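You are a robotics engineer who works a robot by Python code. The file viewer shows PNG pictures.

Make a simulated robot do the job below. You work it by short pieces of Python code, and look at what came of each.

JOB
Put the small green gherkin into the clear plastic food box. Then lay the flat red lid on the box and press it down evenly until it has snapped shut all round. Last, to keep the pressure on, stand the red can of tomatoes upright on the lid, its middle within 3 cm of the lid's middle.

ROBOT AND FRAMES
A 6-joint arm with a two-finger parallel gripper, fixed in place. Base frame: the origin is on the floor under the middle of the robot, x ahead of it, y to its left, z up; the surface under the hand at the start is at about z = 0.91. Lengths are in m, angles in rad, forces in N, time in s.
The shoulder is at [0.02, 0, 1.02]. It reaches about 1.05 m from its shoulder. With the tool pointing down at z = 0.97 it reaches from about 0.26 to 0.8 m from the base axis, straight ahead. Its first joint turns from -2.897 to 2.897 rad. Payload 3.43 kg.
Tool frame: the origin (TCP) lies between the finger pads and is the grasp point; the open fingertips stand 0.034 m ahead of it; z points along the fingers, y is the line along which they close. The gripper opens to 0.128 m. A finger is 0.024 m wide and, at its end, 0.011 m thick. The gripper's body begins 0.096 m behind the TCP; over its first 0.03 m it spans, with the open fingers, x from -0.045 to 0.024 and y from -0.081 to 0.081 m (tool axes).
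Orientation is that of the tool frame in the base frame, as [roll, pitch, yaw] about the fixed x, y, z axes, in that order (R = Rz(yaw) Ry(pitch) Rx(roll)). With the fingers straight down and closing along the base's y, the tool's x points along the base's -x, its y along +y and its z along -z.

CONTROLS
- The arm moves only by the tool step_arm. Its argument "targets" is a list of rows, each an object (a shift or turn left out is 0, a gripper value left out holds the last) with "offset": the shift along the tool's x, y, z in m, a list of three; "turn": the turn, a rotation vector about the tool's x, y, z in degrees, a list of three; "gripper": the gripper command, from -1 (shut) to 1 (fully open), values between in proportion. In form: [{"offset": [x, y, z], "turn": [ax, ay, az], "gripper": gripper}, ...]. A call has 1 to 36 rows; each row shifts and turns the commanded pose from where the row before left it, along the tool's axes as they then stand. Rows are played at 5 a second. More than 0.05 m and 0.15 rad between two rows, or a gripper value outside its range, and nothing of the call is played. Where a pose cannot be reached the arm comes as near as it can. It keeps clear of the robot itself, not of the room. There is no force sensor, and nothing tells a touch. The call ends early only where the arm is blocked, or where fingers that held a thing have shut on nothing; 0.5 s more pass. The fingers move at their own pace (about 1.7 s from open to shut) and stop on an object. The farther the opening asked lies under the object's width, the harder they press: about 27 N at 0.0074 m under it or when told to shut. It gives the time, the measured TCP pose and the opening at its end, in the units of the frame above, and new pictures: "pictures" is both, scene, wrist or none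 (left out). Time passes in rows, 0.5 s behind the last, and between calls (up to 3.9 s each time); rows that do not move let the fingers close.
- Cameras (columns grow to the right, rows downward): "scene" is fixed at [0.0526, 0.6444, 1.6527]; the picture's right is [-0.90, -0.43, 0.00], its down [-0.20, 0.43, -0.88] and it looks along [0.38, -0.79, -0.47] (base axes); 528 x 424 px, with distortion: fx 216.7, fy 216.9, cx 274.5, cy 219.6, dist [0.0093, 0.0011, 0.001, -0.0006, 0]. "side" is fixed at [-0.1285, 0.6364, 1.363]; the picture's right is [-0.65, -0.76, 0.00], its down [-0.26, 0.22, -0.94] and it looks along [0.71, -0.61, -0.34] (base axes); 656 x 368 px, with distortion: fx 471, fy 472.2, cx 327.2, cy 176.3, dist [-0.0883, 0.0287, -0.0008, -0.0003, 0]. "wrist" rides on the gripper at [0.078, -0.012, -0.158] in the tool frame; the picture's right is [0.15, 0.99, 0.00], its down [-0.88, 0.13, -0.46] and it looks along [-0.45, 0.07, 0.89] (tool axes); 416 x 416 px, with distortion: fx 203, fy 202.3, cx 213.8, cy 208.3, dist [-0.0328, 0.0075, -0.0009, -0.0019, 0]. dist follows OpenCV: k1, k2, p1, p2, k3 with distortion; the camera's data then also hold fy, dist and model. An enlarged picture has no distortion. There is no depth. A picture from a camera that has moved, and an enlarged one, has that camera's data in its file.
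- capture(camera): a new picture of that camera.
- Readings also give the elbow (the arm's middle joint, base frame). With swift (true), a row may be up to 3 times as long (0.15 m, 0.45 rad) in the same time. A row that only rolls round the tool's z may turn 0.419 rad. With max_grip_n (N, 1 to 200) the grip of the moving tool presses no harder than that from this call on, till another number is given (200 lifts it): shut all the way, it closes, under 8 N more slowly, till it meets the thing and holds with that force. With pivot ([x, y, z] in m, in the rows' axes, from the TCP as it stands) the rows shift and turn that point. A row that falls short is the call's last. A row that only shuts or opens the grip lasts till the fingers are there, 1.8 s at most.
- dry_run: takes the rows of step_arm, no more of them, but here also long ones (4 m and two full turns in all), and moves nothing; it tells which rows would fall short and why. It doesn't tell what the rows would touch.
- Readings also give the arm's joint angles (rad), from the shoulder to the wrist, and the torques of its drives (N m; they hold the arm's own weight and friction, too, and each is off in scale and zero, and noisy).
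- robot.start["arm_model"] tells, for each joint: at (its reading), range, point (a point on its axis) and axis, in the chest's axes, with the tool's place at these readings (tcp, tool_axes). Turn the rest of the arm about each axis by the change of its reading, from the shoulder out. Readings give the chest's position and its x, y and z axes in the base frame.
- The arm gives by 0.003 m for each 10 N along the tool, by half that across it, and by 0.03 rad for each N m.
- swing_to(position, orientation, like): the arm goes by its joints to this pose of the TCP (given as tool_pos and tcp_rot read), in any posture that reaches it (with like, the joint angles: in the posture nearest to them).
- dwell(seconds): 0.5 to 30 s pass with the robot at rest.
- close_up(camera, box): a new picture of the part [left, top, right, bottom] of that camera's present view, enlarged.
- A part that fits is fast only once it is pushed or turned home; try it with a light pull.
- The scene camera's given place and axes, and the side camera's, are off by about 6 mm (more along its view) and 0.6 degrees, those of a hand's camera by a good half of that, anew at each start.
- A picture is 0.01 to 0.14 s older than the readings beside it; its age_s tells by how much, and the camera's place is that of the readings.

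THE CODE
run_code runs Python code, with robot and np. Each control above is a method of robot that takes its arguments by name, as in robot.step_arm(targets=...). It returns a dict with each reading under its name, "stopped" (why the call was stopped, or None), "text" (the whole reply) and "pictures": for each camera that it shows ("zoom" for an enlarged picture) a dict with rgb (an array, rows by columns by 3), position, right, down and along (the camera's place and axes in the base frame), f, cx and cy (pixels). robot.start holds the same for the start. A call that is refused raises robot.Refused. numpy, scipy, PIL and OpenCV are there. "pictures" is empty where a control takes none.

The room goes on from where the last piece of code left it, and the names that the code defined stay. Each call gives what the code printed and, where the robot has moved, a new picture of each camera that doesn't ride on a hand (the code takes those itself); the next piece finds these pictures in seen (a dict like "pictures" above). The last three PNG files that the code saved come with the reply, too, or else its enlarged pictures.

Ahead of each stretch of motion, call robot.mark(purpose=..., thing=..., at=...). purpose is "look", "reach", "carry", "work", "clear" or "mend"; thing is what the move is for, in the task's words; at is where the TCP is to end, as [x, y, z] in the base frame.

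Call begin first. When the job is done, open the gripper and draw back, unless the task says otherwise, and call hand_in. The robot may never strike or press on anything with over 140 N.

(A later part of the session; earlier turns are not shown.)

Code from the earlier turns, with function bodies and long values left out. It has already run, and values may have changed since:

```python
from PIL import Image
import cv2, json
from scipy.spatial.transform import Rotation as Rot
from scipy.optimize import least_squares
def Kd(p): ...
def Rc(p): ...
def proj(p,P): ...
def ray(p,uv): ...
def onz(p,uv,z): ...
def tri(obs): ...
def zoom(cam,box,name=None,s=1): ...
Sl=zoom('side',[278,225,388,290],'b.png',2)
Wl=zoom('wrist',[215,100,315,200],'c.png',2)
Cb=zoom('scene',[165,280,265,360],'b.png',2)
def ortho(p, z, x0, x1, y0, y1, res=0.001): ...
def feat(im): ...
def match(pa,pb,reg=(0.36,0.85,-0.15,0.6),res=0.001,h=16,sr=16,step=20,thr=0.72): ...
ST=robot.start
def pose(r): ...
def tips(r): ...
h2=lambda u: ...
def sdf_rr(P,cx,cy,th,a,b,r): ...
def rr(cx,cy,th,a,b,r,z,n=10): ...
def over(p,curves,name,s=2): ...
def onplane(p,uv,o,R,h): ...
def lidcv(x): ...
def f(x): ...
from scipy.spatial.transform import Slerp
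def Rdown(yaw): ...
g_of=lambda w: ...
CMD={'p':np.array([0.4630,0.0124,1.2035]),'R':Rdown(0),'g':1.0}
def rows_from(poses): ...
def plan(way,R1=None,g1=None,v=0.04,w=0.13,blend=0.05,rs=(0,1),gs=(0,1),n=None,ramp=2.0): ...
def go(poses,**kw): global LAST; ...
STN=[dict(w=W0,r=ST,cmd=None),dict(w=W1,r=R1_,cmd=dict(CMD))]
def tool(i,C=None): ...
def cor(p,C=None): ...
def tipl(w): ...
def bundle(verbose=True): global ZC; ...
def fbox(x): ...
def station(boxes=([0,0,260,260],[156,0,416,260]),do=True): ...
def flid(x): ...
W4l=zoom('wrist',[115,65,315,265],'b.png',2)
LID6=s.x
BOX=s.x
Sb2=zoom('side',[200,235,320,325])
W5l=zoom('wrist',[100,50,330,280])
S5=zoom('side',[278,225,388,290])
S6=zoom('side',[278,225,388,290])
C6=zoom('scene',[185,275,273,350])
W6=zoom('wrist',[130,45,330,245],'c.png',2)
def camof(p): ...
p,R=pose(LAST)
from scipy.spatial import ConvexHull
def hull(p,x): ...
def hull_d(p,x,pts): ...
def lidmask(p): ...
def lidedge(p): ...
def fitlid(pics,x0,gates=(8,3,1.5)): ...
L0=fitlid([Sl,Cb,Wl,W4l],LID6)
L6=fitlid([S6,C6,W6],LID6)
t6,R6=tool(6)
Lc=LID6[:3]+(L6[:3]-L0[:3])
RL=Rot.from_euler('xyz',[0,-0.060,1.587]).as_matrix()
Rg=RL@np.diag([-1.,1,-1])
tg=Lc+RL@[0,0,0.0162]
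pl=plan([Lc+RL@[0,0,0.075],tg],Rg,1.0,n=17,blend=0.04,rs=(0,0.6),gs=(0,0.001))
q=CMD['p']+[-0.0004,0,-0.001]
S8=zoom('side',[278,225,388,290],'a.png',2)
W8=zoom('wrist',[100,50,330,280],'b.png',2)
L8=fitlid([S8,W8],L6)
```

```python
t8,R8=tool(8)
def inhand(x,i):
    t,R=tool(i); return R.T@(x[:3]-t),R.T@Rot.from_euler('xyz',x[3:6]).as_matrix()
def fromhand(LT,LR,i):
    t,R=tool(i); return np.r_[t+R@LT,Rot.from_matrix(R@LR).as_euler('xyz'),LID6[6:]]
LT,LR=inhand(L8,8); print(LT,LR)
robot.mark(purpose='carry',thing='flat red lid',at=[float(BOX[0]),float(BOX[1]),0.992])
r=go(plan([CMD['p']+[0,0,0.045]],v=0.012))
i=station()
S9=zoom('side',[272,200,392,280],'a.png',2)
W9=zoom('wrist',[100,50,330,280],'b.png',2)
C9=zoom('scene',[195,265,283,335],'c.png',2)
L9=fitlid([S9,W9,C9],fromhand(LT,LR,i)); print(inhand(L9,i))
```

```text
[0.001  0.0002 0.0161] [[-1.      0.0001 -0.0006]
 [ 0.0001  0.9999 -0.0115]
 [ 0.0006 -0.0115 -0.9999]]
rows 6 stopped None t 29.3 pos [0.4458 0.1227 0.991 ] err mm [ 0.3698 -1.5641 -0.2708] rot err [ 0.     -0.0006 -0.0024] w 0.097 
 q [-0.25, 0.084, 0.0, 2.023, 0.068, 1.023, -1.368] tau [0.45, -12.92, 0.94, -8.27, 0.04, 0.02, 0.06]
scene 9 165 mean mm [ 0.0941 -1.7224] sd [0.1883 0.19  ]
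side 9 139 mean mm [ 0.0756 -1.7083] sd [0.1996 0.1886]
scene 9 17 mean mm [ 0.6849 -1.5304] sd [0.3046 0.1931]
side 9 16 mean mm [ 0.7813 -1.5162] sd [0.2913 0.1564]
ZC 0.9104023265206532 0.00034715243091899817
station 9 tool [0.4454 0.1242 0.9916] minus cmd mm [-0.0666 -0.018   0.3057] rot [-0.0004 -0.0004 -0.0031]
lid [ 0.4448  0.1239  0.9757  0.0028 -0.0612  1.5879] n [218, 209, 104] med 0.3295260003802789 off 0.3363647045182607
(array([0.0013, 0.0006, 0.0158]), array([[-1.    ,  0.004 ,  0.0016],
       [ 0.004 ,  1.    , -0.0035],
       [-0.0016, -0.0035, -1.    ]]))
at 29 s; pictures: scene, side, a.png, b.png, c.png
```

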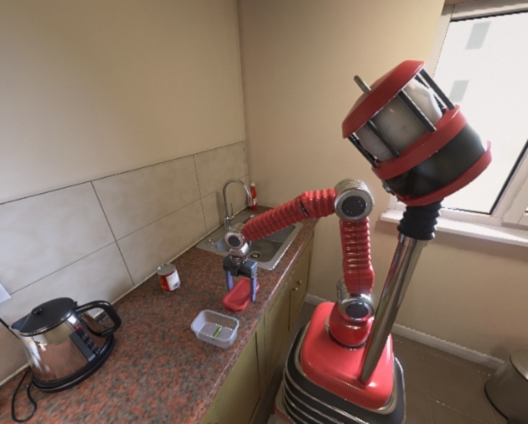

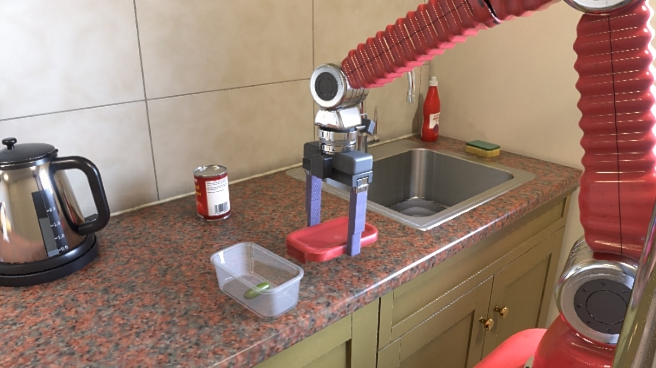

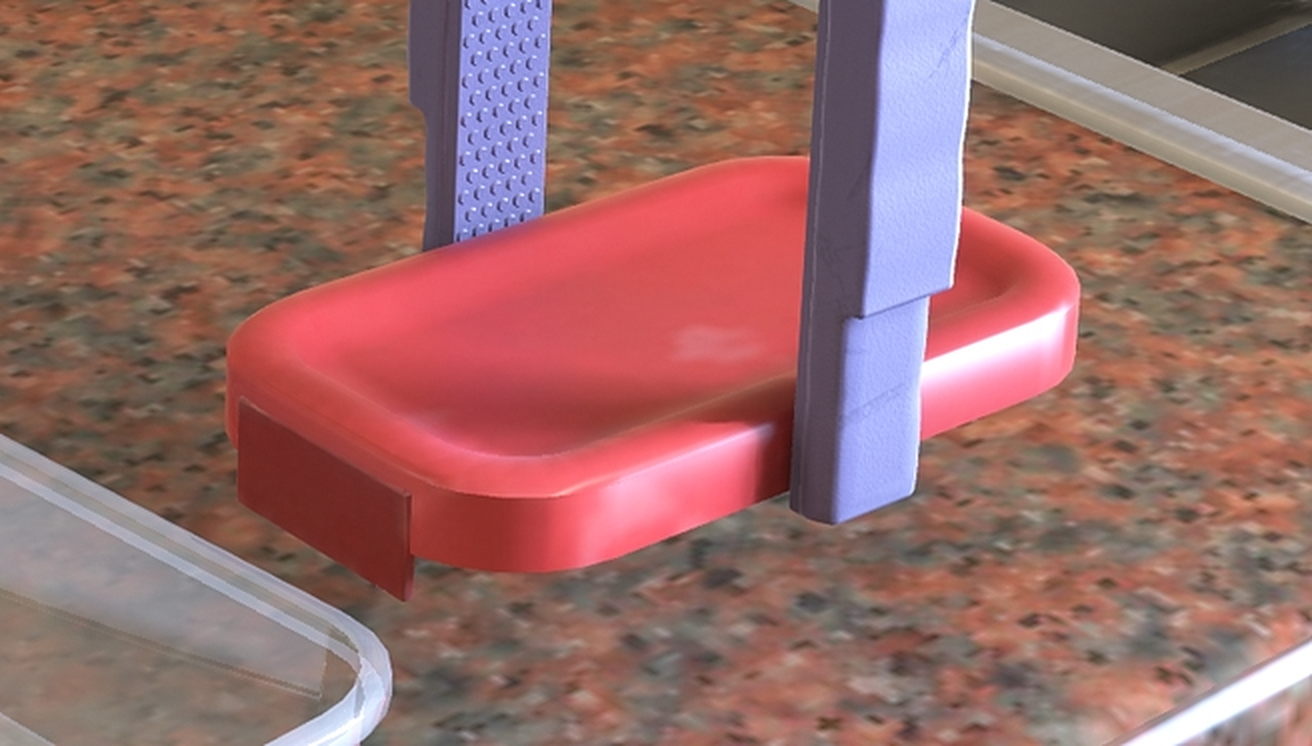

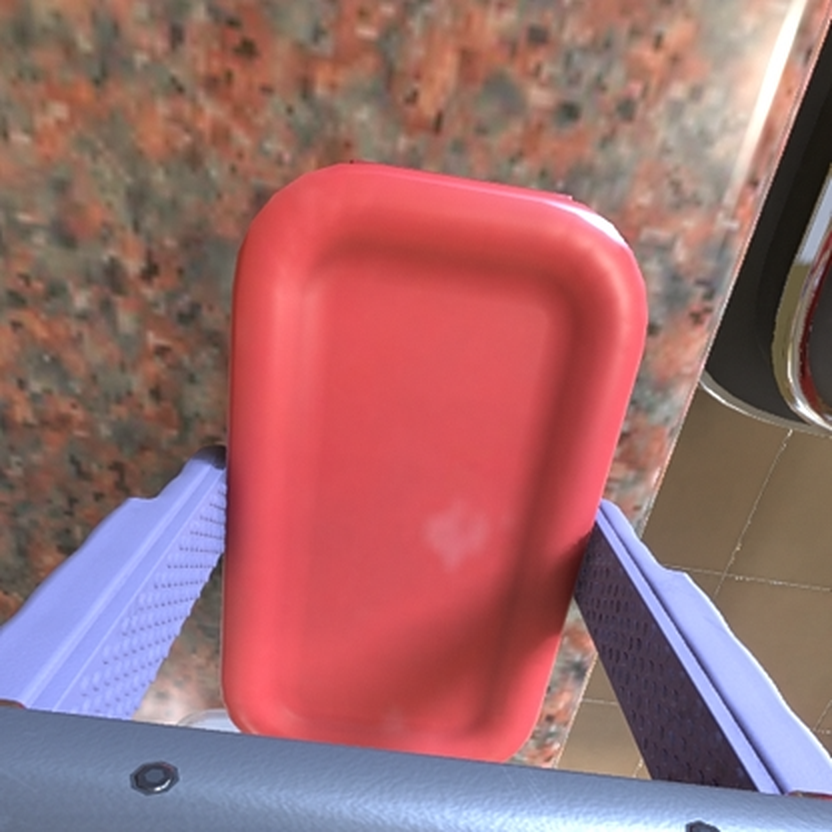

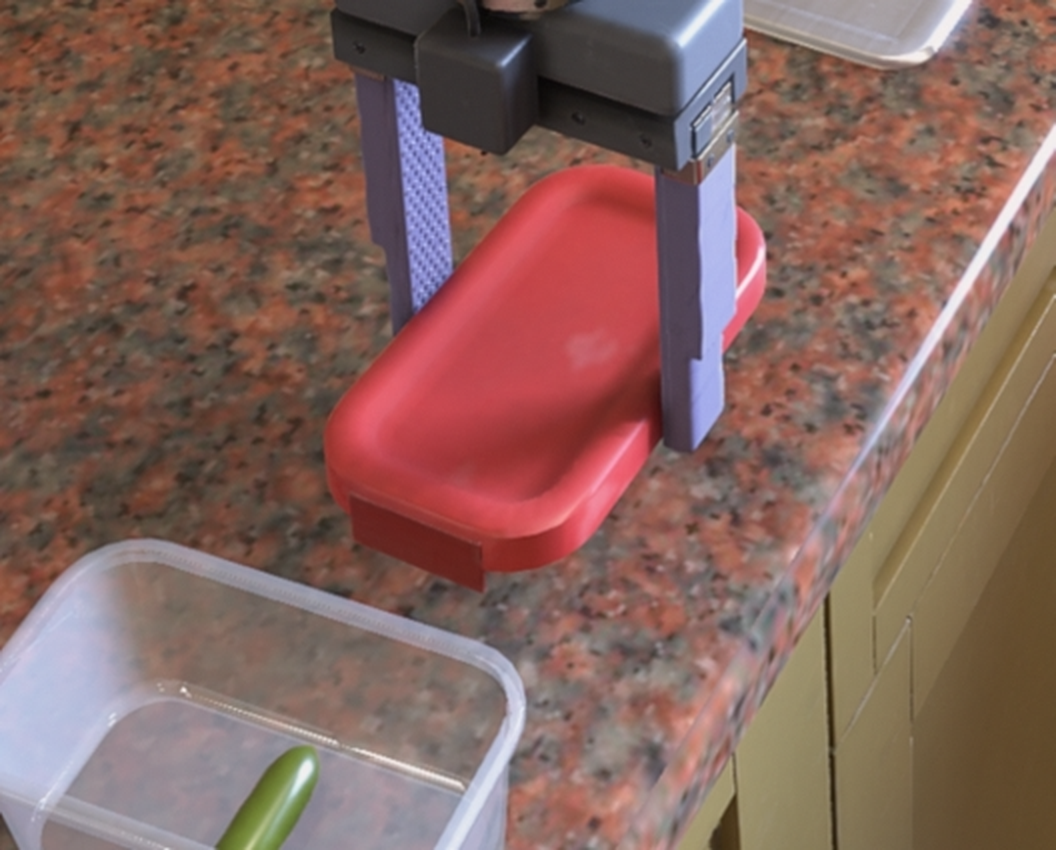

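```python
s=least_squares(fbox,BOX,x_scale=.01);BOX=s.x;print(BOX)
LT=np.array([0.0008,0.0003,0.016]); LR=np.diag([-1.,1,-1])
Rt=Rdown(BOX[2]+0.002)
hov=np.array([BOX[0],BOX[1],BOX[6]+0.032])-Rt@LT
p0=CMD['p']
pl=plan([[p0[0],p0[1],1.045],[hov[0],hov[1],1.045],hov],Rt,v=0.02,w=0.11,blend=[0.035,0.025],rs=(0.12,0.93),ramp=2.5)
r=go(pl)
assert not r['stopped']
i=station()
bc=[rr(*BOX[:7])]
W10=zoom('wrist',[100,50,330,280]);S10=zoom('side',[195,215,325,305]);C10=zoom('scene',[170,290,258,360])
L10=fitlid([S10,W10,C10],fromhand(LT,LR,i)); print(inhand(L10,i))
over(W10,lidcv(L10)+bc,'a.png');over(S10,lidcv(L10)+bc,'b.png');over(C10,lidcv(L10)+bc,'c.png')
```

```text
[0.4536 0.2834 0.0966 0.0807 0.045  0.0264 0.9701 0.9659]
rows 19 stopped None t 33.6 pos [0.454  0.2829 1.0169] err mm [-0.4549 -0.3004 -1.1817] rot err [-0.0009 -0.0071  0.003 ] w 0.097 
 q [-0.578, 0.239, 0.0, 1.752, -0.003, 1.145, 0.478] tau [0.24, -17.06, 0.84, -8.6, -0.04, 0.07, 0.09]
scene 10 72 mean mm [-0.4286  0.9232] sd [0.2691 0.1659]
side 10 63 mean mm [-0.4123  0.9206] sd [0.2901 0.1591]
scene 10 21 mean mm [-0.0649  0.1895] sd [0.1089 0.1344]
side 10 41 mean mm [-0.1213  0.1478] sd [0.0924 0.1352]
ZC 0.9104121536576232 0.00033614021840486393
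station 10 tool [0.4542 0.2825 1.0176] minus cmd mm [-0.2314 -0.6516 -0.5099] rot [-0.0014 -0.0057  0.0032]
lid [ 0.4532  0.282   1.0023 -0.0011 -0.0042  0.1044] n [198, 208, 127] med 0.2102924892006225 off 0.17561487636613787
(array([ 0.0011, -0.0004,  0.0153]), array([[-1.    ,  0.0027, -0.0013],
       [ 0.0027,  1.    , -0.0009],
       [ 0.0013, -0.0009, -1.    ]]))
at 34 s; pictures: scene, side, a.png, b.png, c.png
```

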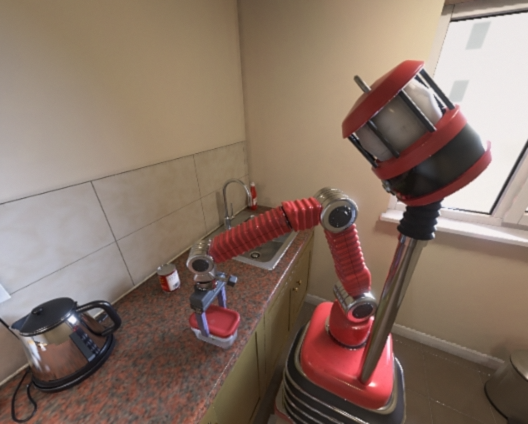

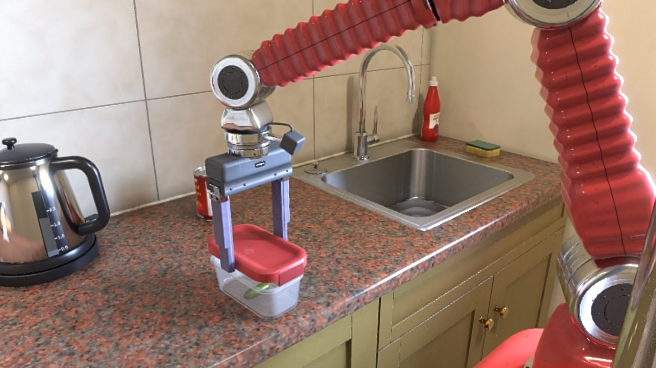

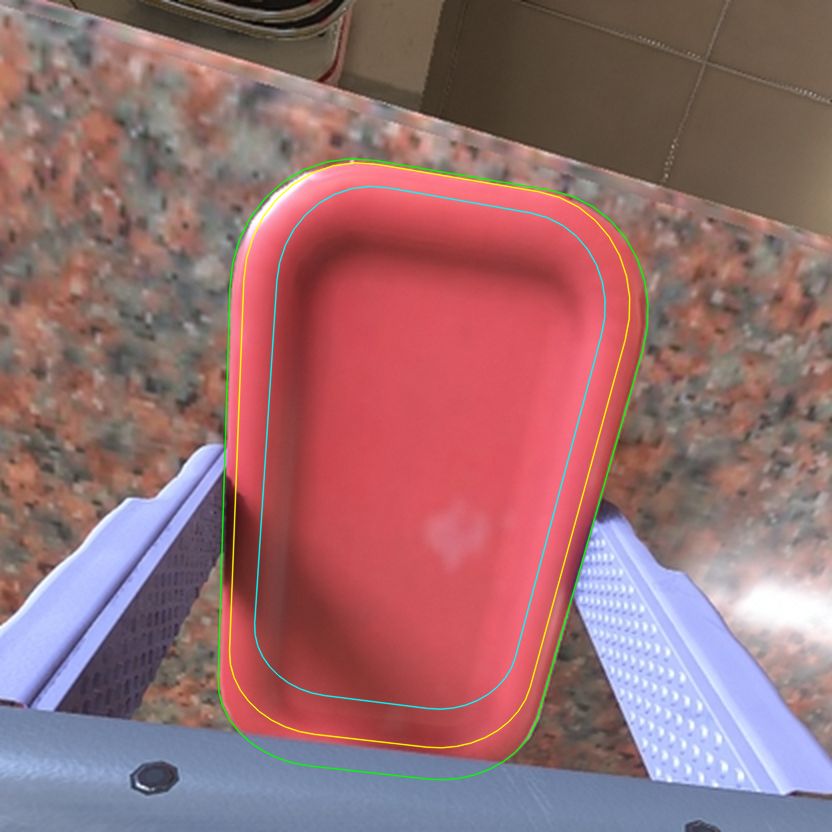

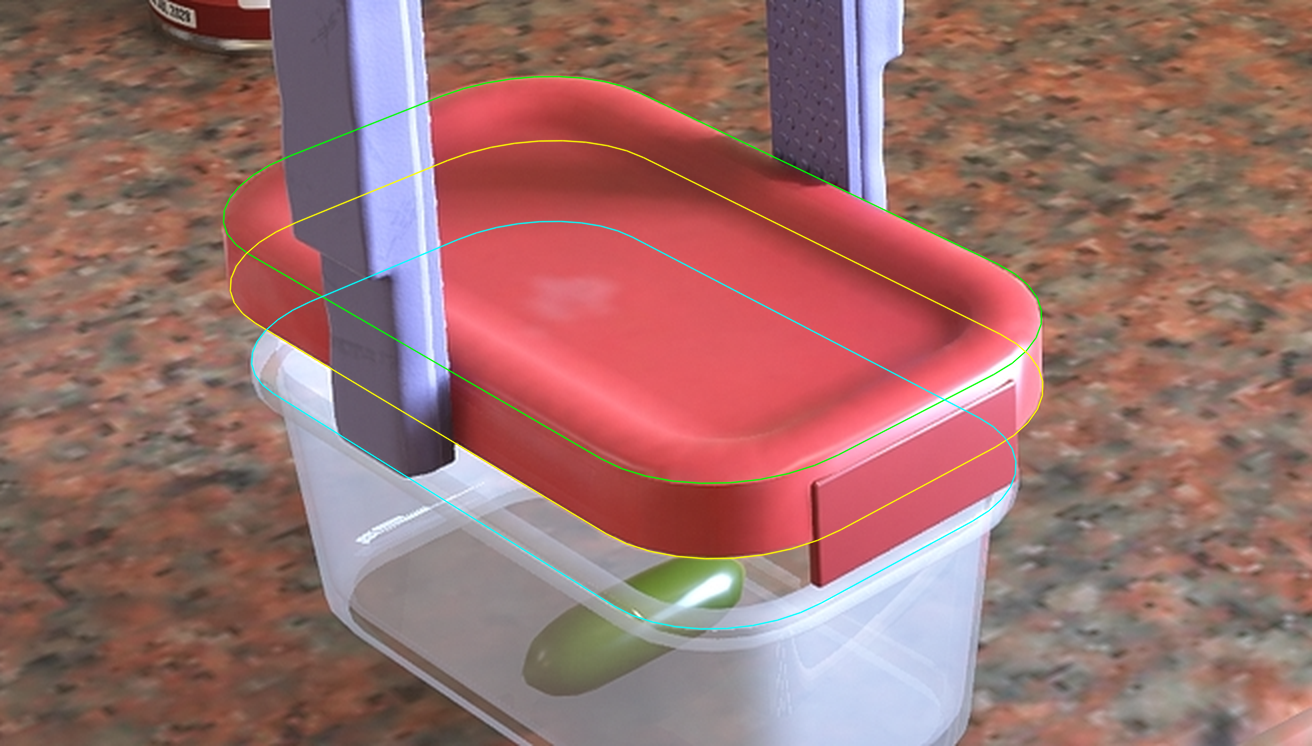

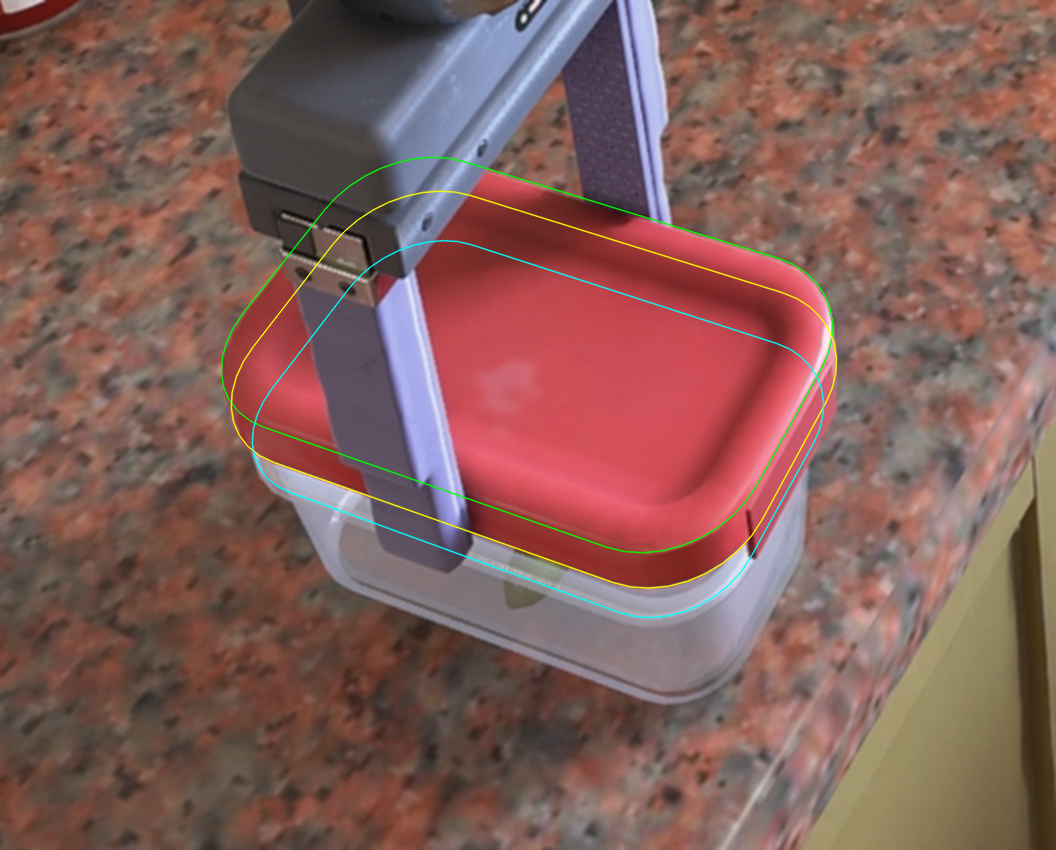

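```python
Rt2=Rot.from_rotvec([0.001,0.004,-0.006]).as_matrix()@CMD['R']
p0=CMD['p']; q=p0+[0.0003,0.0012,-0.024]
r=go(plan([p0+[0.0003,0.0012,-0.006],q],Rt2,n=6,blend=0.003,rs=(0,0.3)))
assert not r['stopped']
def look(x0,wr=True):
    W=zoom('wrist',[100,50,330,280]);S=zoom('side',[200,235,320,325]);C=zoom('scene',[170,290,258,360])
    L=fitlid([S,W,C] if wr else [S,C],x0)
    for p,n in ((W,'a.png'),(S,'b.png'),(C,'c.png')): over(p,[],n)
    return L,(W,S,C)
i=station()
L11,P11=look(fromhand(LT,LR,i)); print(inhand(L11,i))
```

```text
rows 6 stopped None t 35.1 pos [0.4546 0.2832 0.9969] err mm [-0.1549 -1.2004  2.8183] rot err [-0.0074  0.0044  0.003 ] w 0.0972 
 q [-0.578, 0.269, 0.0, 1.766, -0.002, 1.117, 0.482] tau [0.29, -14.66, 0.88, -4.91, 0.5, -0.44, 0.09]
scene 11 53 mean mm [-1.2964  0.9797] sd [0.4151 0.2802]
side 11 46 mean mm [-1.2741  0.9937] sd [0.4612 0.2733]
scene 11 22 mean mm [-0.8448  0.1055] sd [0.1348 0.1697]
side 11 43 mean mm [-0.886   0.0899] sd [0.1018 0.1294]
ZC 0.9104954862541658 0.0003262451163859619
station 11 tool [0.4553 0.2832 0.9975] minus cmd mm [ 0.5477 -1.2215  3.3979] rot [-0.0094  0.0042  0.0025]
lid [ 0.4542  0.2828  0.9823 -0.0115  0.0484  0.0971] n [192, 211, 135] med 0.28376054793210226 off 0.13880901433565618
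(array([ 0.001 , -0.0002,  0.0152]), array([[-0.9992,  0.0025, -0.0394],
       [ 0.0023,  1.    ,  0.004 ],
       [ 0.0394,  0.0039, -0.9992]]))
at 35 s; pictures: scene, side, a.png, b.png, c.png
```

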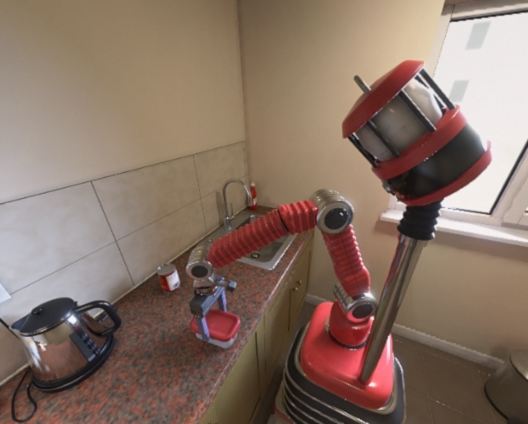

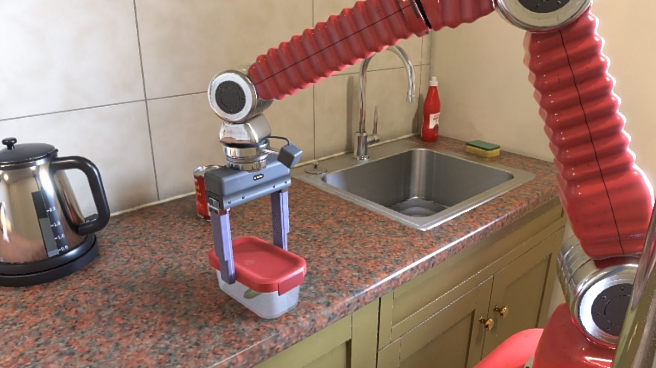

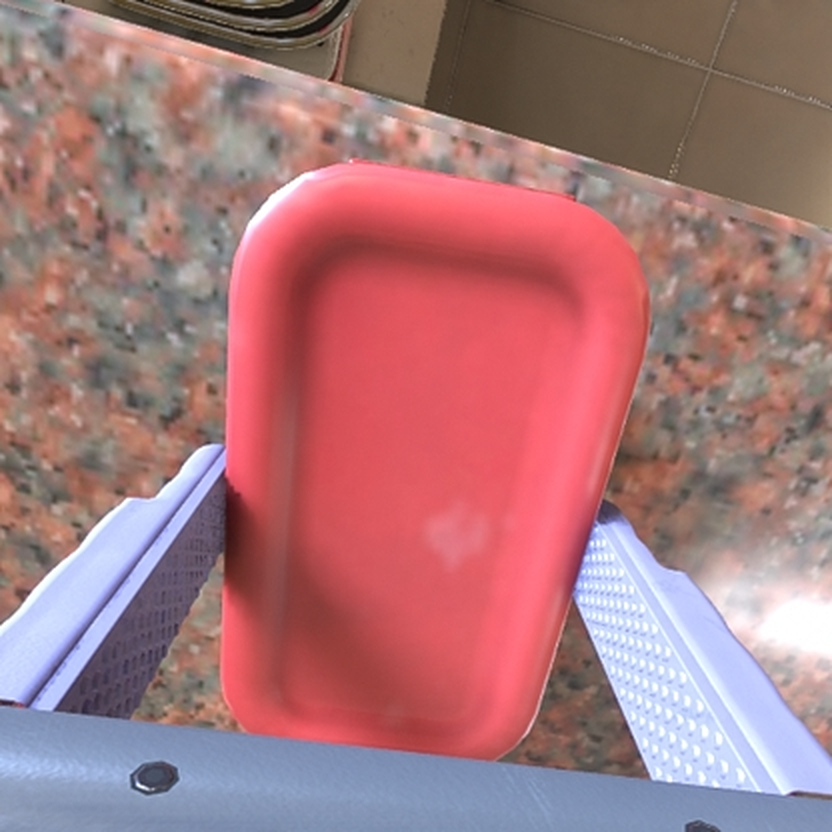

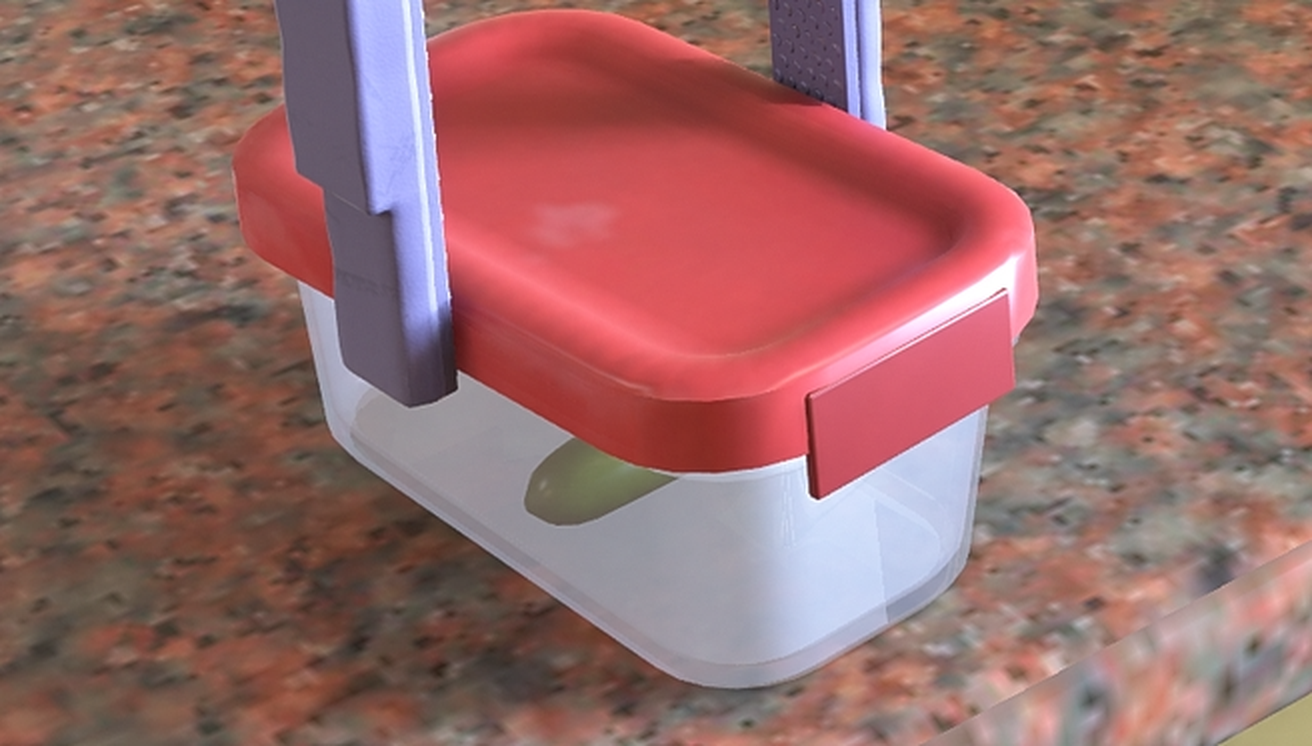

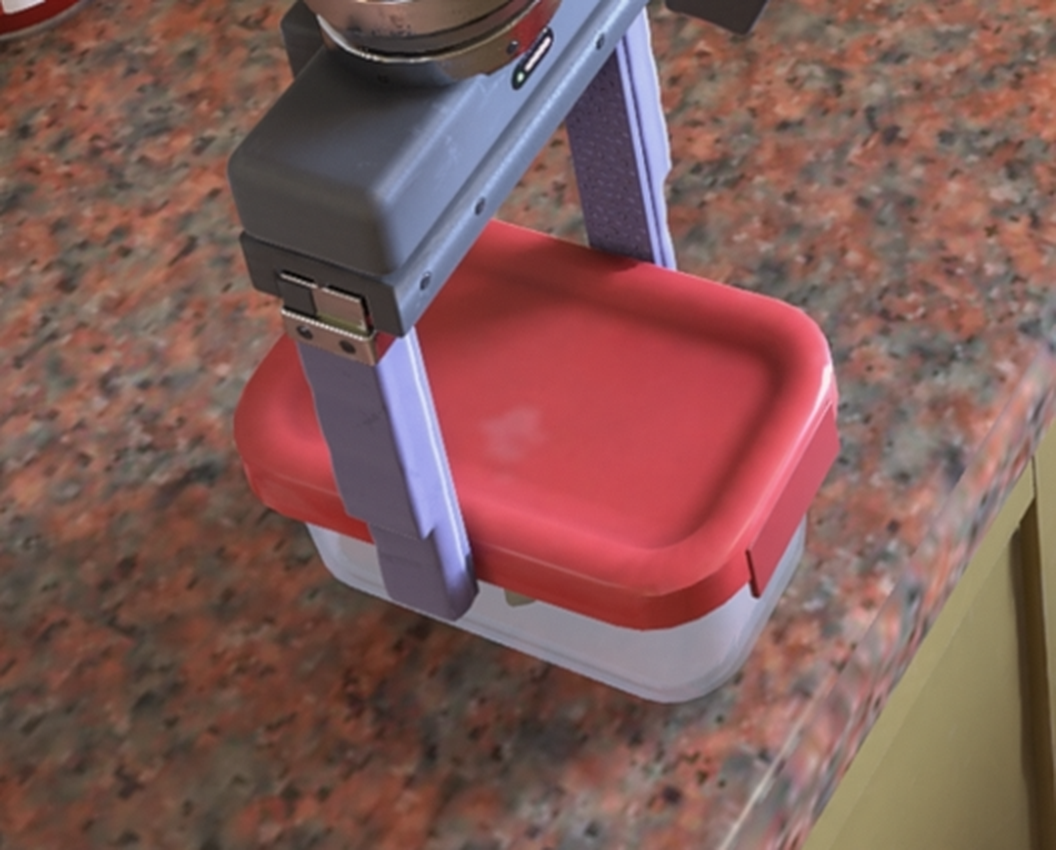

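```python
AM=ST['arm_model']
def fk(q):
    T=np.eye(4); ax=[];pt=[]
    for j in range(7):
        a=np.array(AM['axis'][j]);p=np.array(AM['point'][j])
        ax.append(T[:3,:3]@a);pt.append(T[:3,:3]@p+T[:3,3])
        R=Rot.from_rotvec(a*(q[j]-AM['at'][j])).as_matrix(); M=np.eye(4);M[:3,:3]=R;M[:3,3]=p-R@p;T=T@M
    tcp=T[:3,:3]@np.array(AM['tcp'])+T[:3,3]
    J=np.array([np.r_[np.cross(a,tcp-p),a] for a,p in zip(ax,pt)]).T
    return tcp+np.array(ST['chest position']),J
def wrench(r,r0):
    t,J=fk(r['joint angles']); k=[0,1,3,4,5,6]
    return -np.linalg.solve(J[:,k].T,(np.array(r['joint torques'])-np.array(r0['joint torques']))[k])
FREE=STN[10]['r']
print(wrench(LAST,FREE))
S=P11[1]
A=np.array(Image.fromarray(Sb2['rgb']).resize((1312,746),Image.LANCZOS)).mean(2);B=np.array(Image.fromarray(S['rgb']).resize((1312,746),Image.LANCZOS)).mean(2)
Image.fromarray(np.dstack([A,B,B]).astype('u1')).save('a.png')
z=zoom('side',[245,255,325,305]);over(z,lidcv(L11)+[rr(*BOX[:7]),rr(*BOX[:6],BOX[7])],'b.png');over(z,[],'c.png')
```

```text
[ 5.6174  3.7661  8.5566 -1.7118  1.4924  0.0027]
at 35 s; pictures: a.png, b.png, c.png
```

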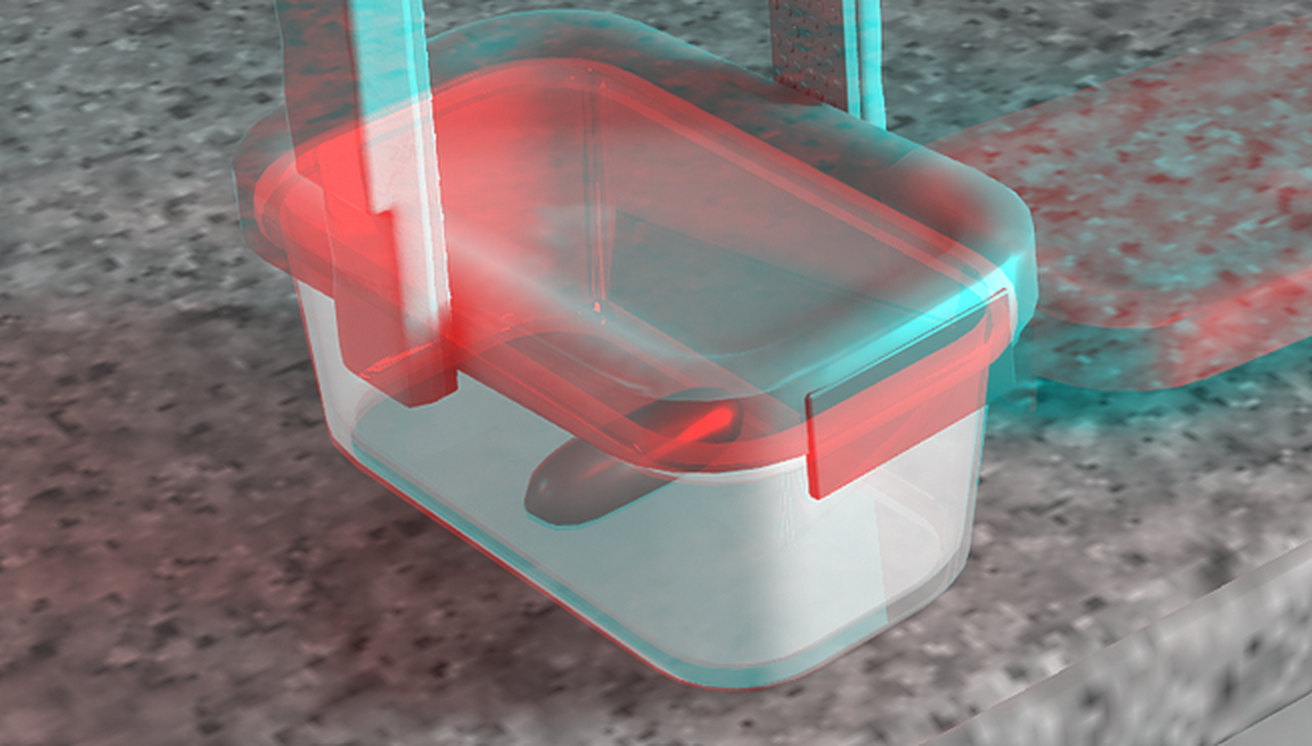

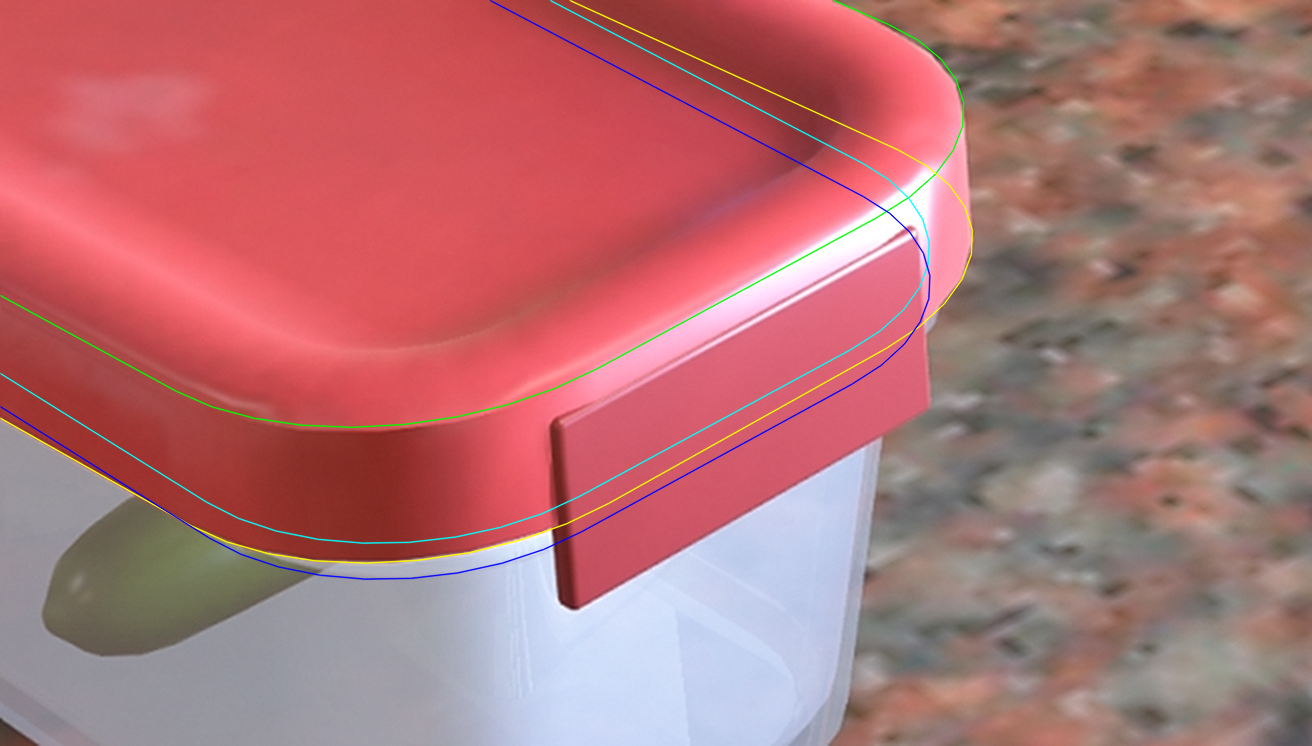

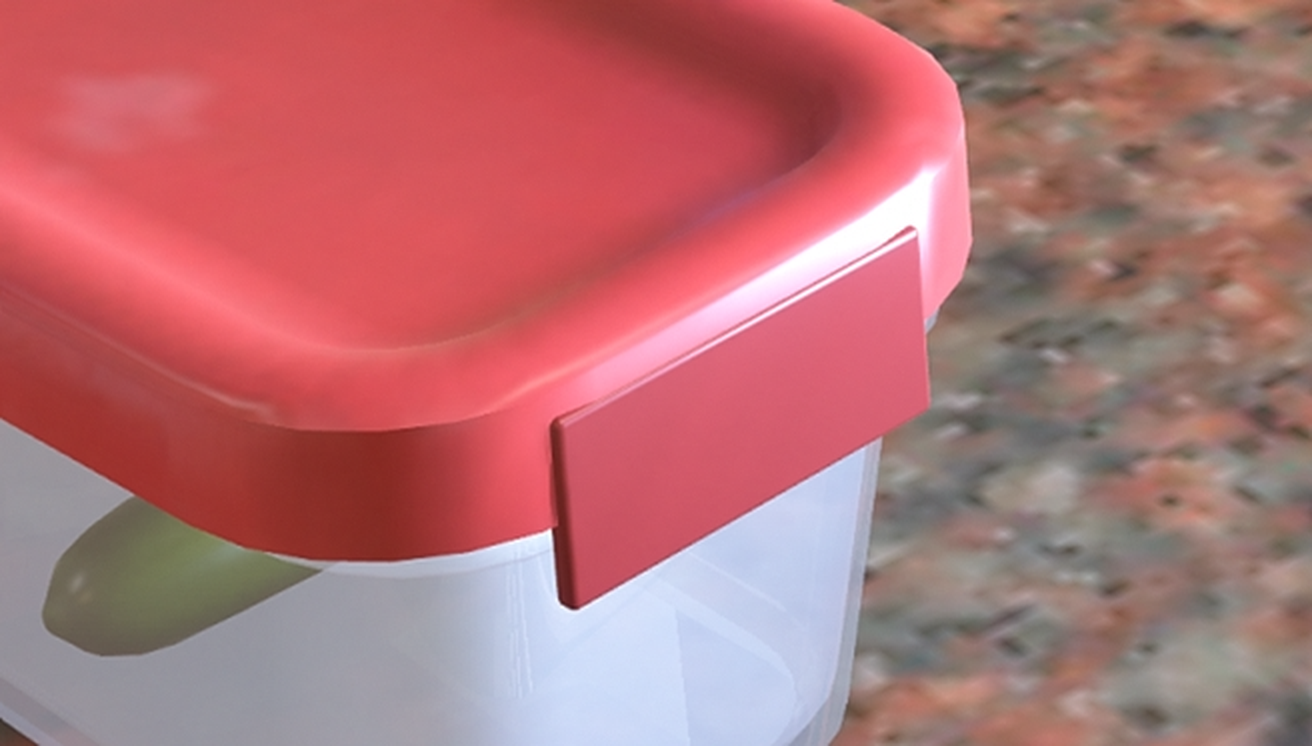

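```python
LT2,LR2=inhand(L11,11)
sk=LT2+LR2@[0,0,-0.0154]      # skirt-bottom centre in tool frame
bias=np.array([-0.0002,-0.0006,-0.0005])  # free pose minus command
Rb=Rot.from_euler('z',BOX[2]).as_matrix()
c=np.array([BOX[0],BOX[1],0])+Rb@[-0.0019,-0.0008,0]
Ra=CMD['R'].copy(); Rl=Rot.from_rotvec(Rb@[0,-0.040,0]).as_matrix()@Ra
def tcp_for(c,z,R): return np.array([c[0],c[1],z])-R@sk-bias
p0=CMD['p'].copy(); up=p0+[0,0,0.0055]; zs=(up+bias+Ra@sk)[2]
sl=Slerp([0,1],Rot.from_matrix([Ra,Rl]))
pl=[(up,Ra,-1.),(tcp_for(c,zs,Ra),Ra,-1.)]
for t in (0.15,0.45,0.75,1):
    R=sl(t).as_matrix(); pl.append((tcp_for(c,zs-0.0055*t,R),R,-1.))
print(np.array([q[0] for q in pl])-p0)
robot.mark(purpose='mend',thing='flat red lid',at=[float(v) for v in pl[-1][0]])
r=go(pl); assert not r['stopped']
i=station(); print(wrench(r,FREE))
L12,P12=look(fromhand(LT2,LR2,i)); print(inhand(L12,i))
```

```text
[[ 0.      0.      0.0055]
 [-0.0011 -0.001   0.0055]
 [-0.0013 -0.001   0.0047]
 [-0.0016 -0.0011  0.0031]
 [-0.002  -0.0011  0.0014]
 [-0.0023 -0.0011  0.    ]]
rows 6 stopped None t 36.5 pos [0.452  0.282  0.9935] err mm [-0.4651 -1.2809 -0.6251] rot err [-0.005  -0.0014  0.0008] w 0.097 
 q [-0.588, 0.241, 0.0, 1.815, -0.023, 1.054, 0.506] tau [0.39, -16.43, 0.93, -8.06, -0.03, -0.11, 0.07]
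scene 12 53 mean mm [ 0.2069 -0.7657] sd [0.1304 0.1178]
side 12 47 mean mm [ 0.2347 -0.7686] sd [0.1194 0.0811]
scene 12 22 mean mm [-0.1295 -1.0386] sd [0.2027 0.2079]
side 12 43 mean mm [-0.1842 -1.1137] sd [0.1897 0.1834]
ZC 0.9105853865913347 0.00031782329987719665
station 12 tool [0.452  0.2827 0.9938] minus cmd mm [-0.4735 -0.5643 -0.2874] rot [-0.0041 -0.0008  0.0001]
[ 0.1324  0.501   1.7659 -0.2456  0.1858 -0.0291]
lid [ 0.4519  0.2825  0.9788 -0.0027  0.0137  0.0953] n [194, 210, 131] med 0.28075059430595267 off 0.12849128456042053
(array([ 0.0006, -0.0002,  0.0151]), array([[-0.9987,  0.0026, -0.0502],
       [ 0.0026,  1.    ,  0.0001],
       [ 0.0502, -0.    , -0.9987]]))
at 37 s; pictures: scene, side, a.png, b.png, c.png
```

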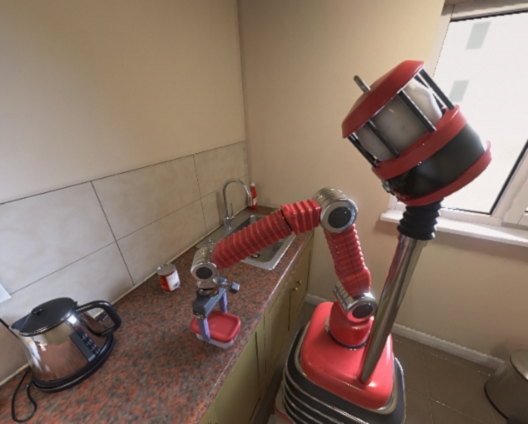

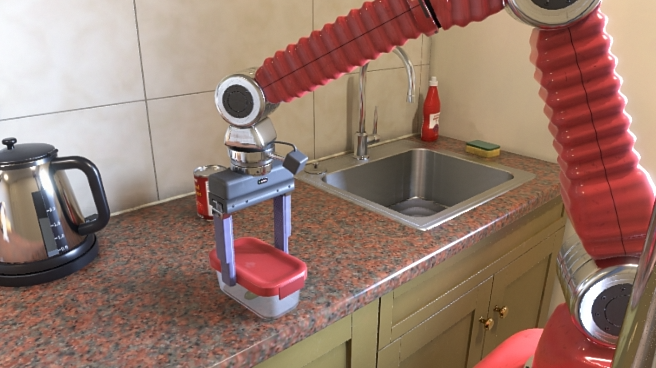

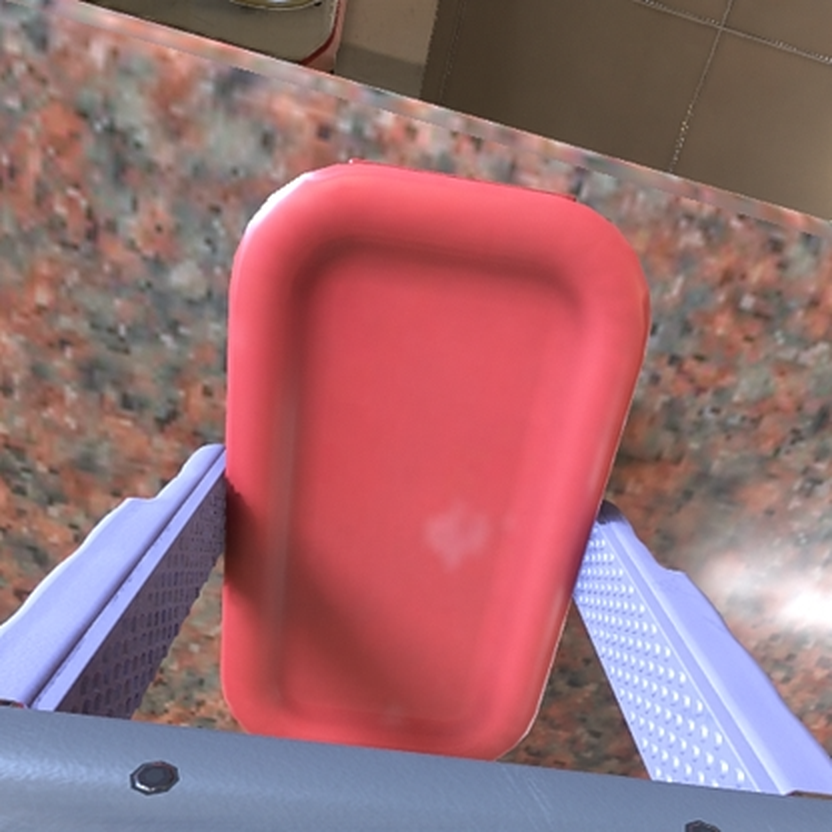

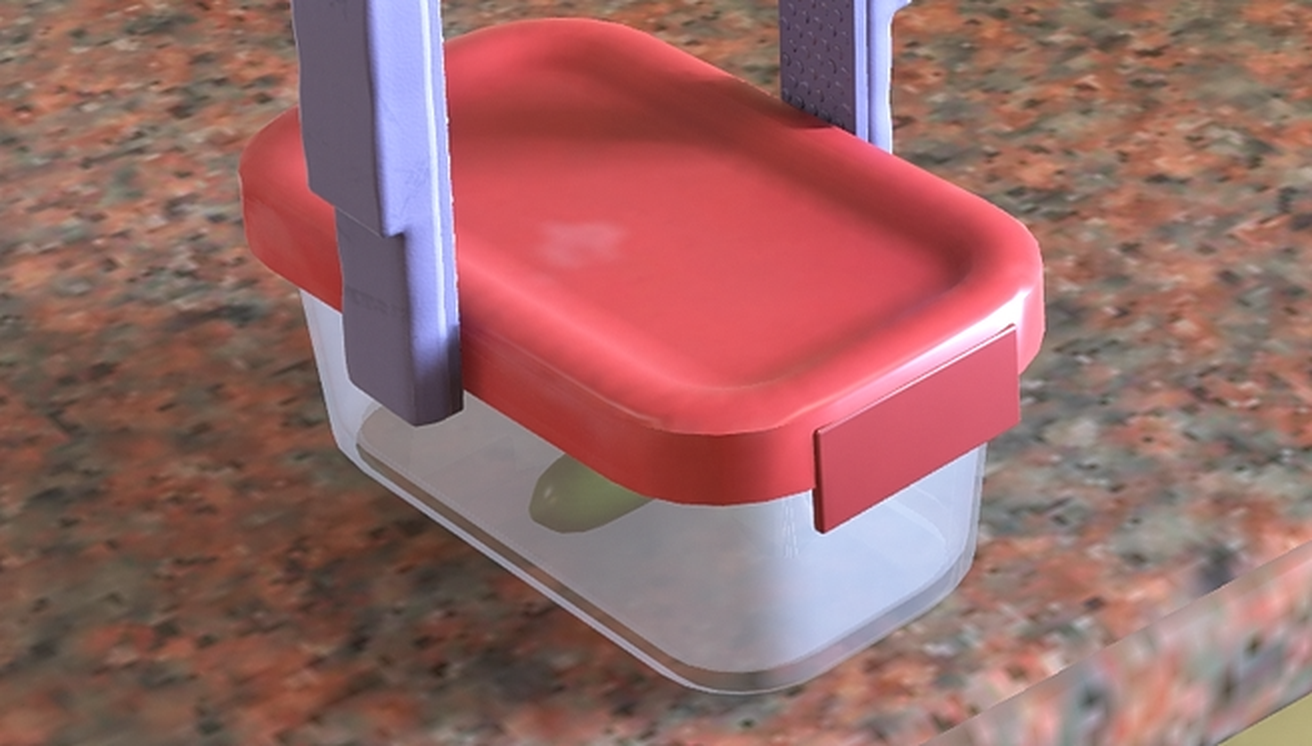

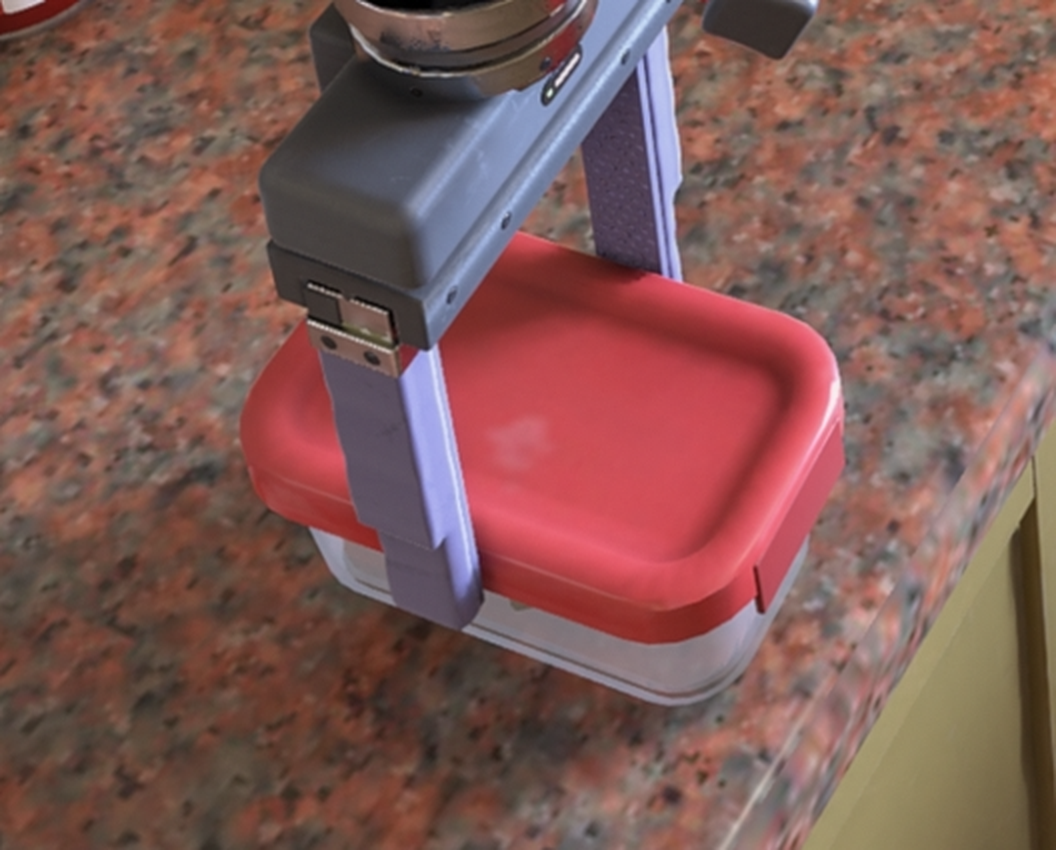

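```python
q=CMD['p']+[0,0,-0.006]
robot.mark(purpose='work',thing='flat red lid',at=[float(v) for v in q])
r=go(plan([q],Rot.from_rotvec(Rb@[0.001,-0.010,0]).as_matrix()@CMD['R'],n=3)); assert not r['stopped']
i=station(); print(wrench(r,FREE))
L13,P13=look(fromhand(*inhand(L12,12),i)); print(inhand(L13,i))
```

```text
rows 3 stopped None t 37.2 pos [0.4529 0.2821 0.9928] err mm [ 0.4349 -1.1809  4.6749] rot err [-0.0013  0.003  -0.    ] w 0.097 
 q [-0.588, 0.239, 0.0, 1.82, -0.023, 1.042, 0.506] tau [0.45, -11.53, 0.92, -4.79, -0.08, -0.82, 0.09]
scene 13 52 mean mm [ 0.1985 -1.1824] sd [0.1039 0.1162]
side 13 46 mean mm [ 0.2132 -1.1867] sd [0.1188 0.1018]
scene 13 22 mean mm [ 0.2977 -0.6287] sd [0.1471 0.1406]
side 13 43 mean mm [ 0.289 -0.606] sd [0.1079 0.1043]
ZC 0.9106759194525637 0.00031059594030382926
station 13 tool [0.4526 0.283  0.9924] minus cmd mm [ 0.1792 -0.2709  4.3202] rot [-0.0016  0.0019  0.0005]
[-0.3348  0.3149 12.6264 -0.5618  0.8205 -0.0203]
lid [ 0.4524  0.2828  0.9774 -0.0016  0.0003  0.0962] n [193, 212, 128] med 0.2691841442855912 off 0.19969633328432243
(array([ 0.0009, -0.0002,  0.015 ]), array([[-0.999 ,  0.0031, -0.0444],
       [ 0.003 ,  1.    ,  0.0027],
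       [ 0.0444,  0.0026, -0.999 ]]))
at 37 s; pictures: scene, side, a.png, b.png, c.png
```

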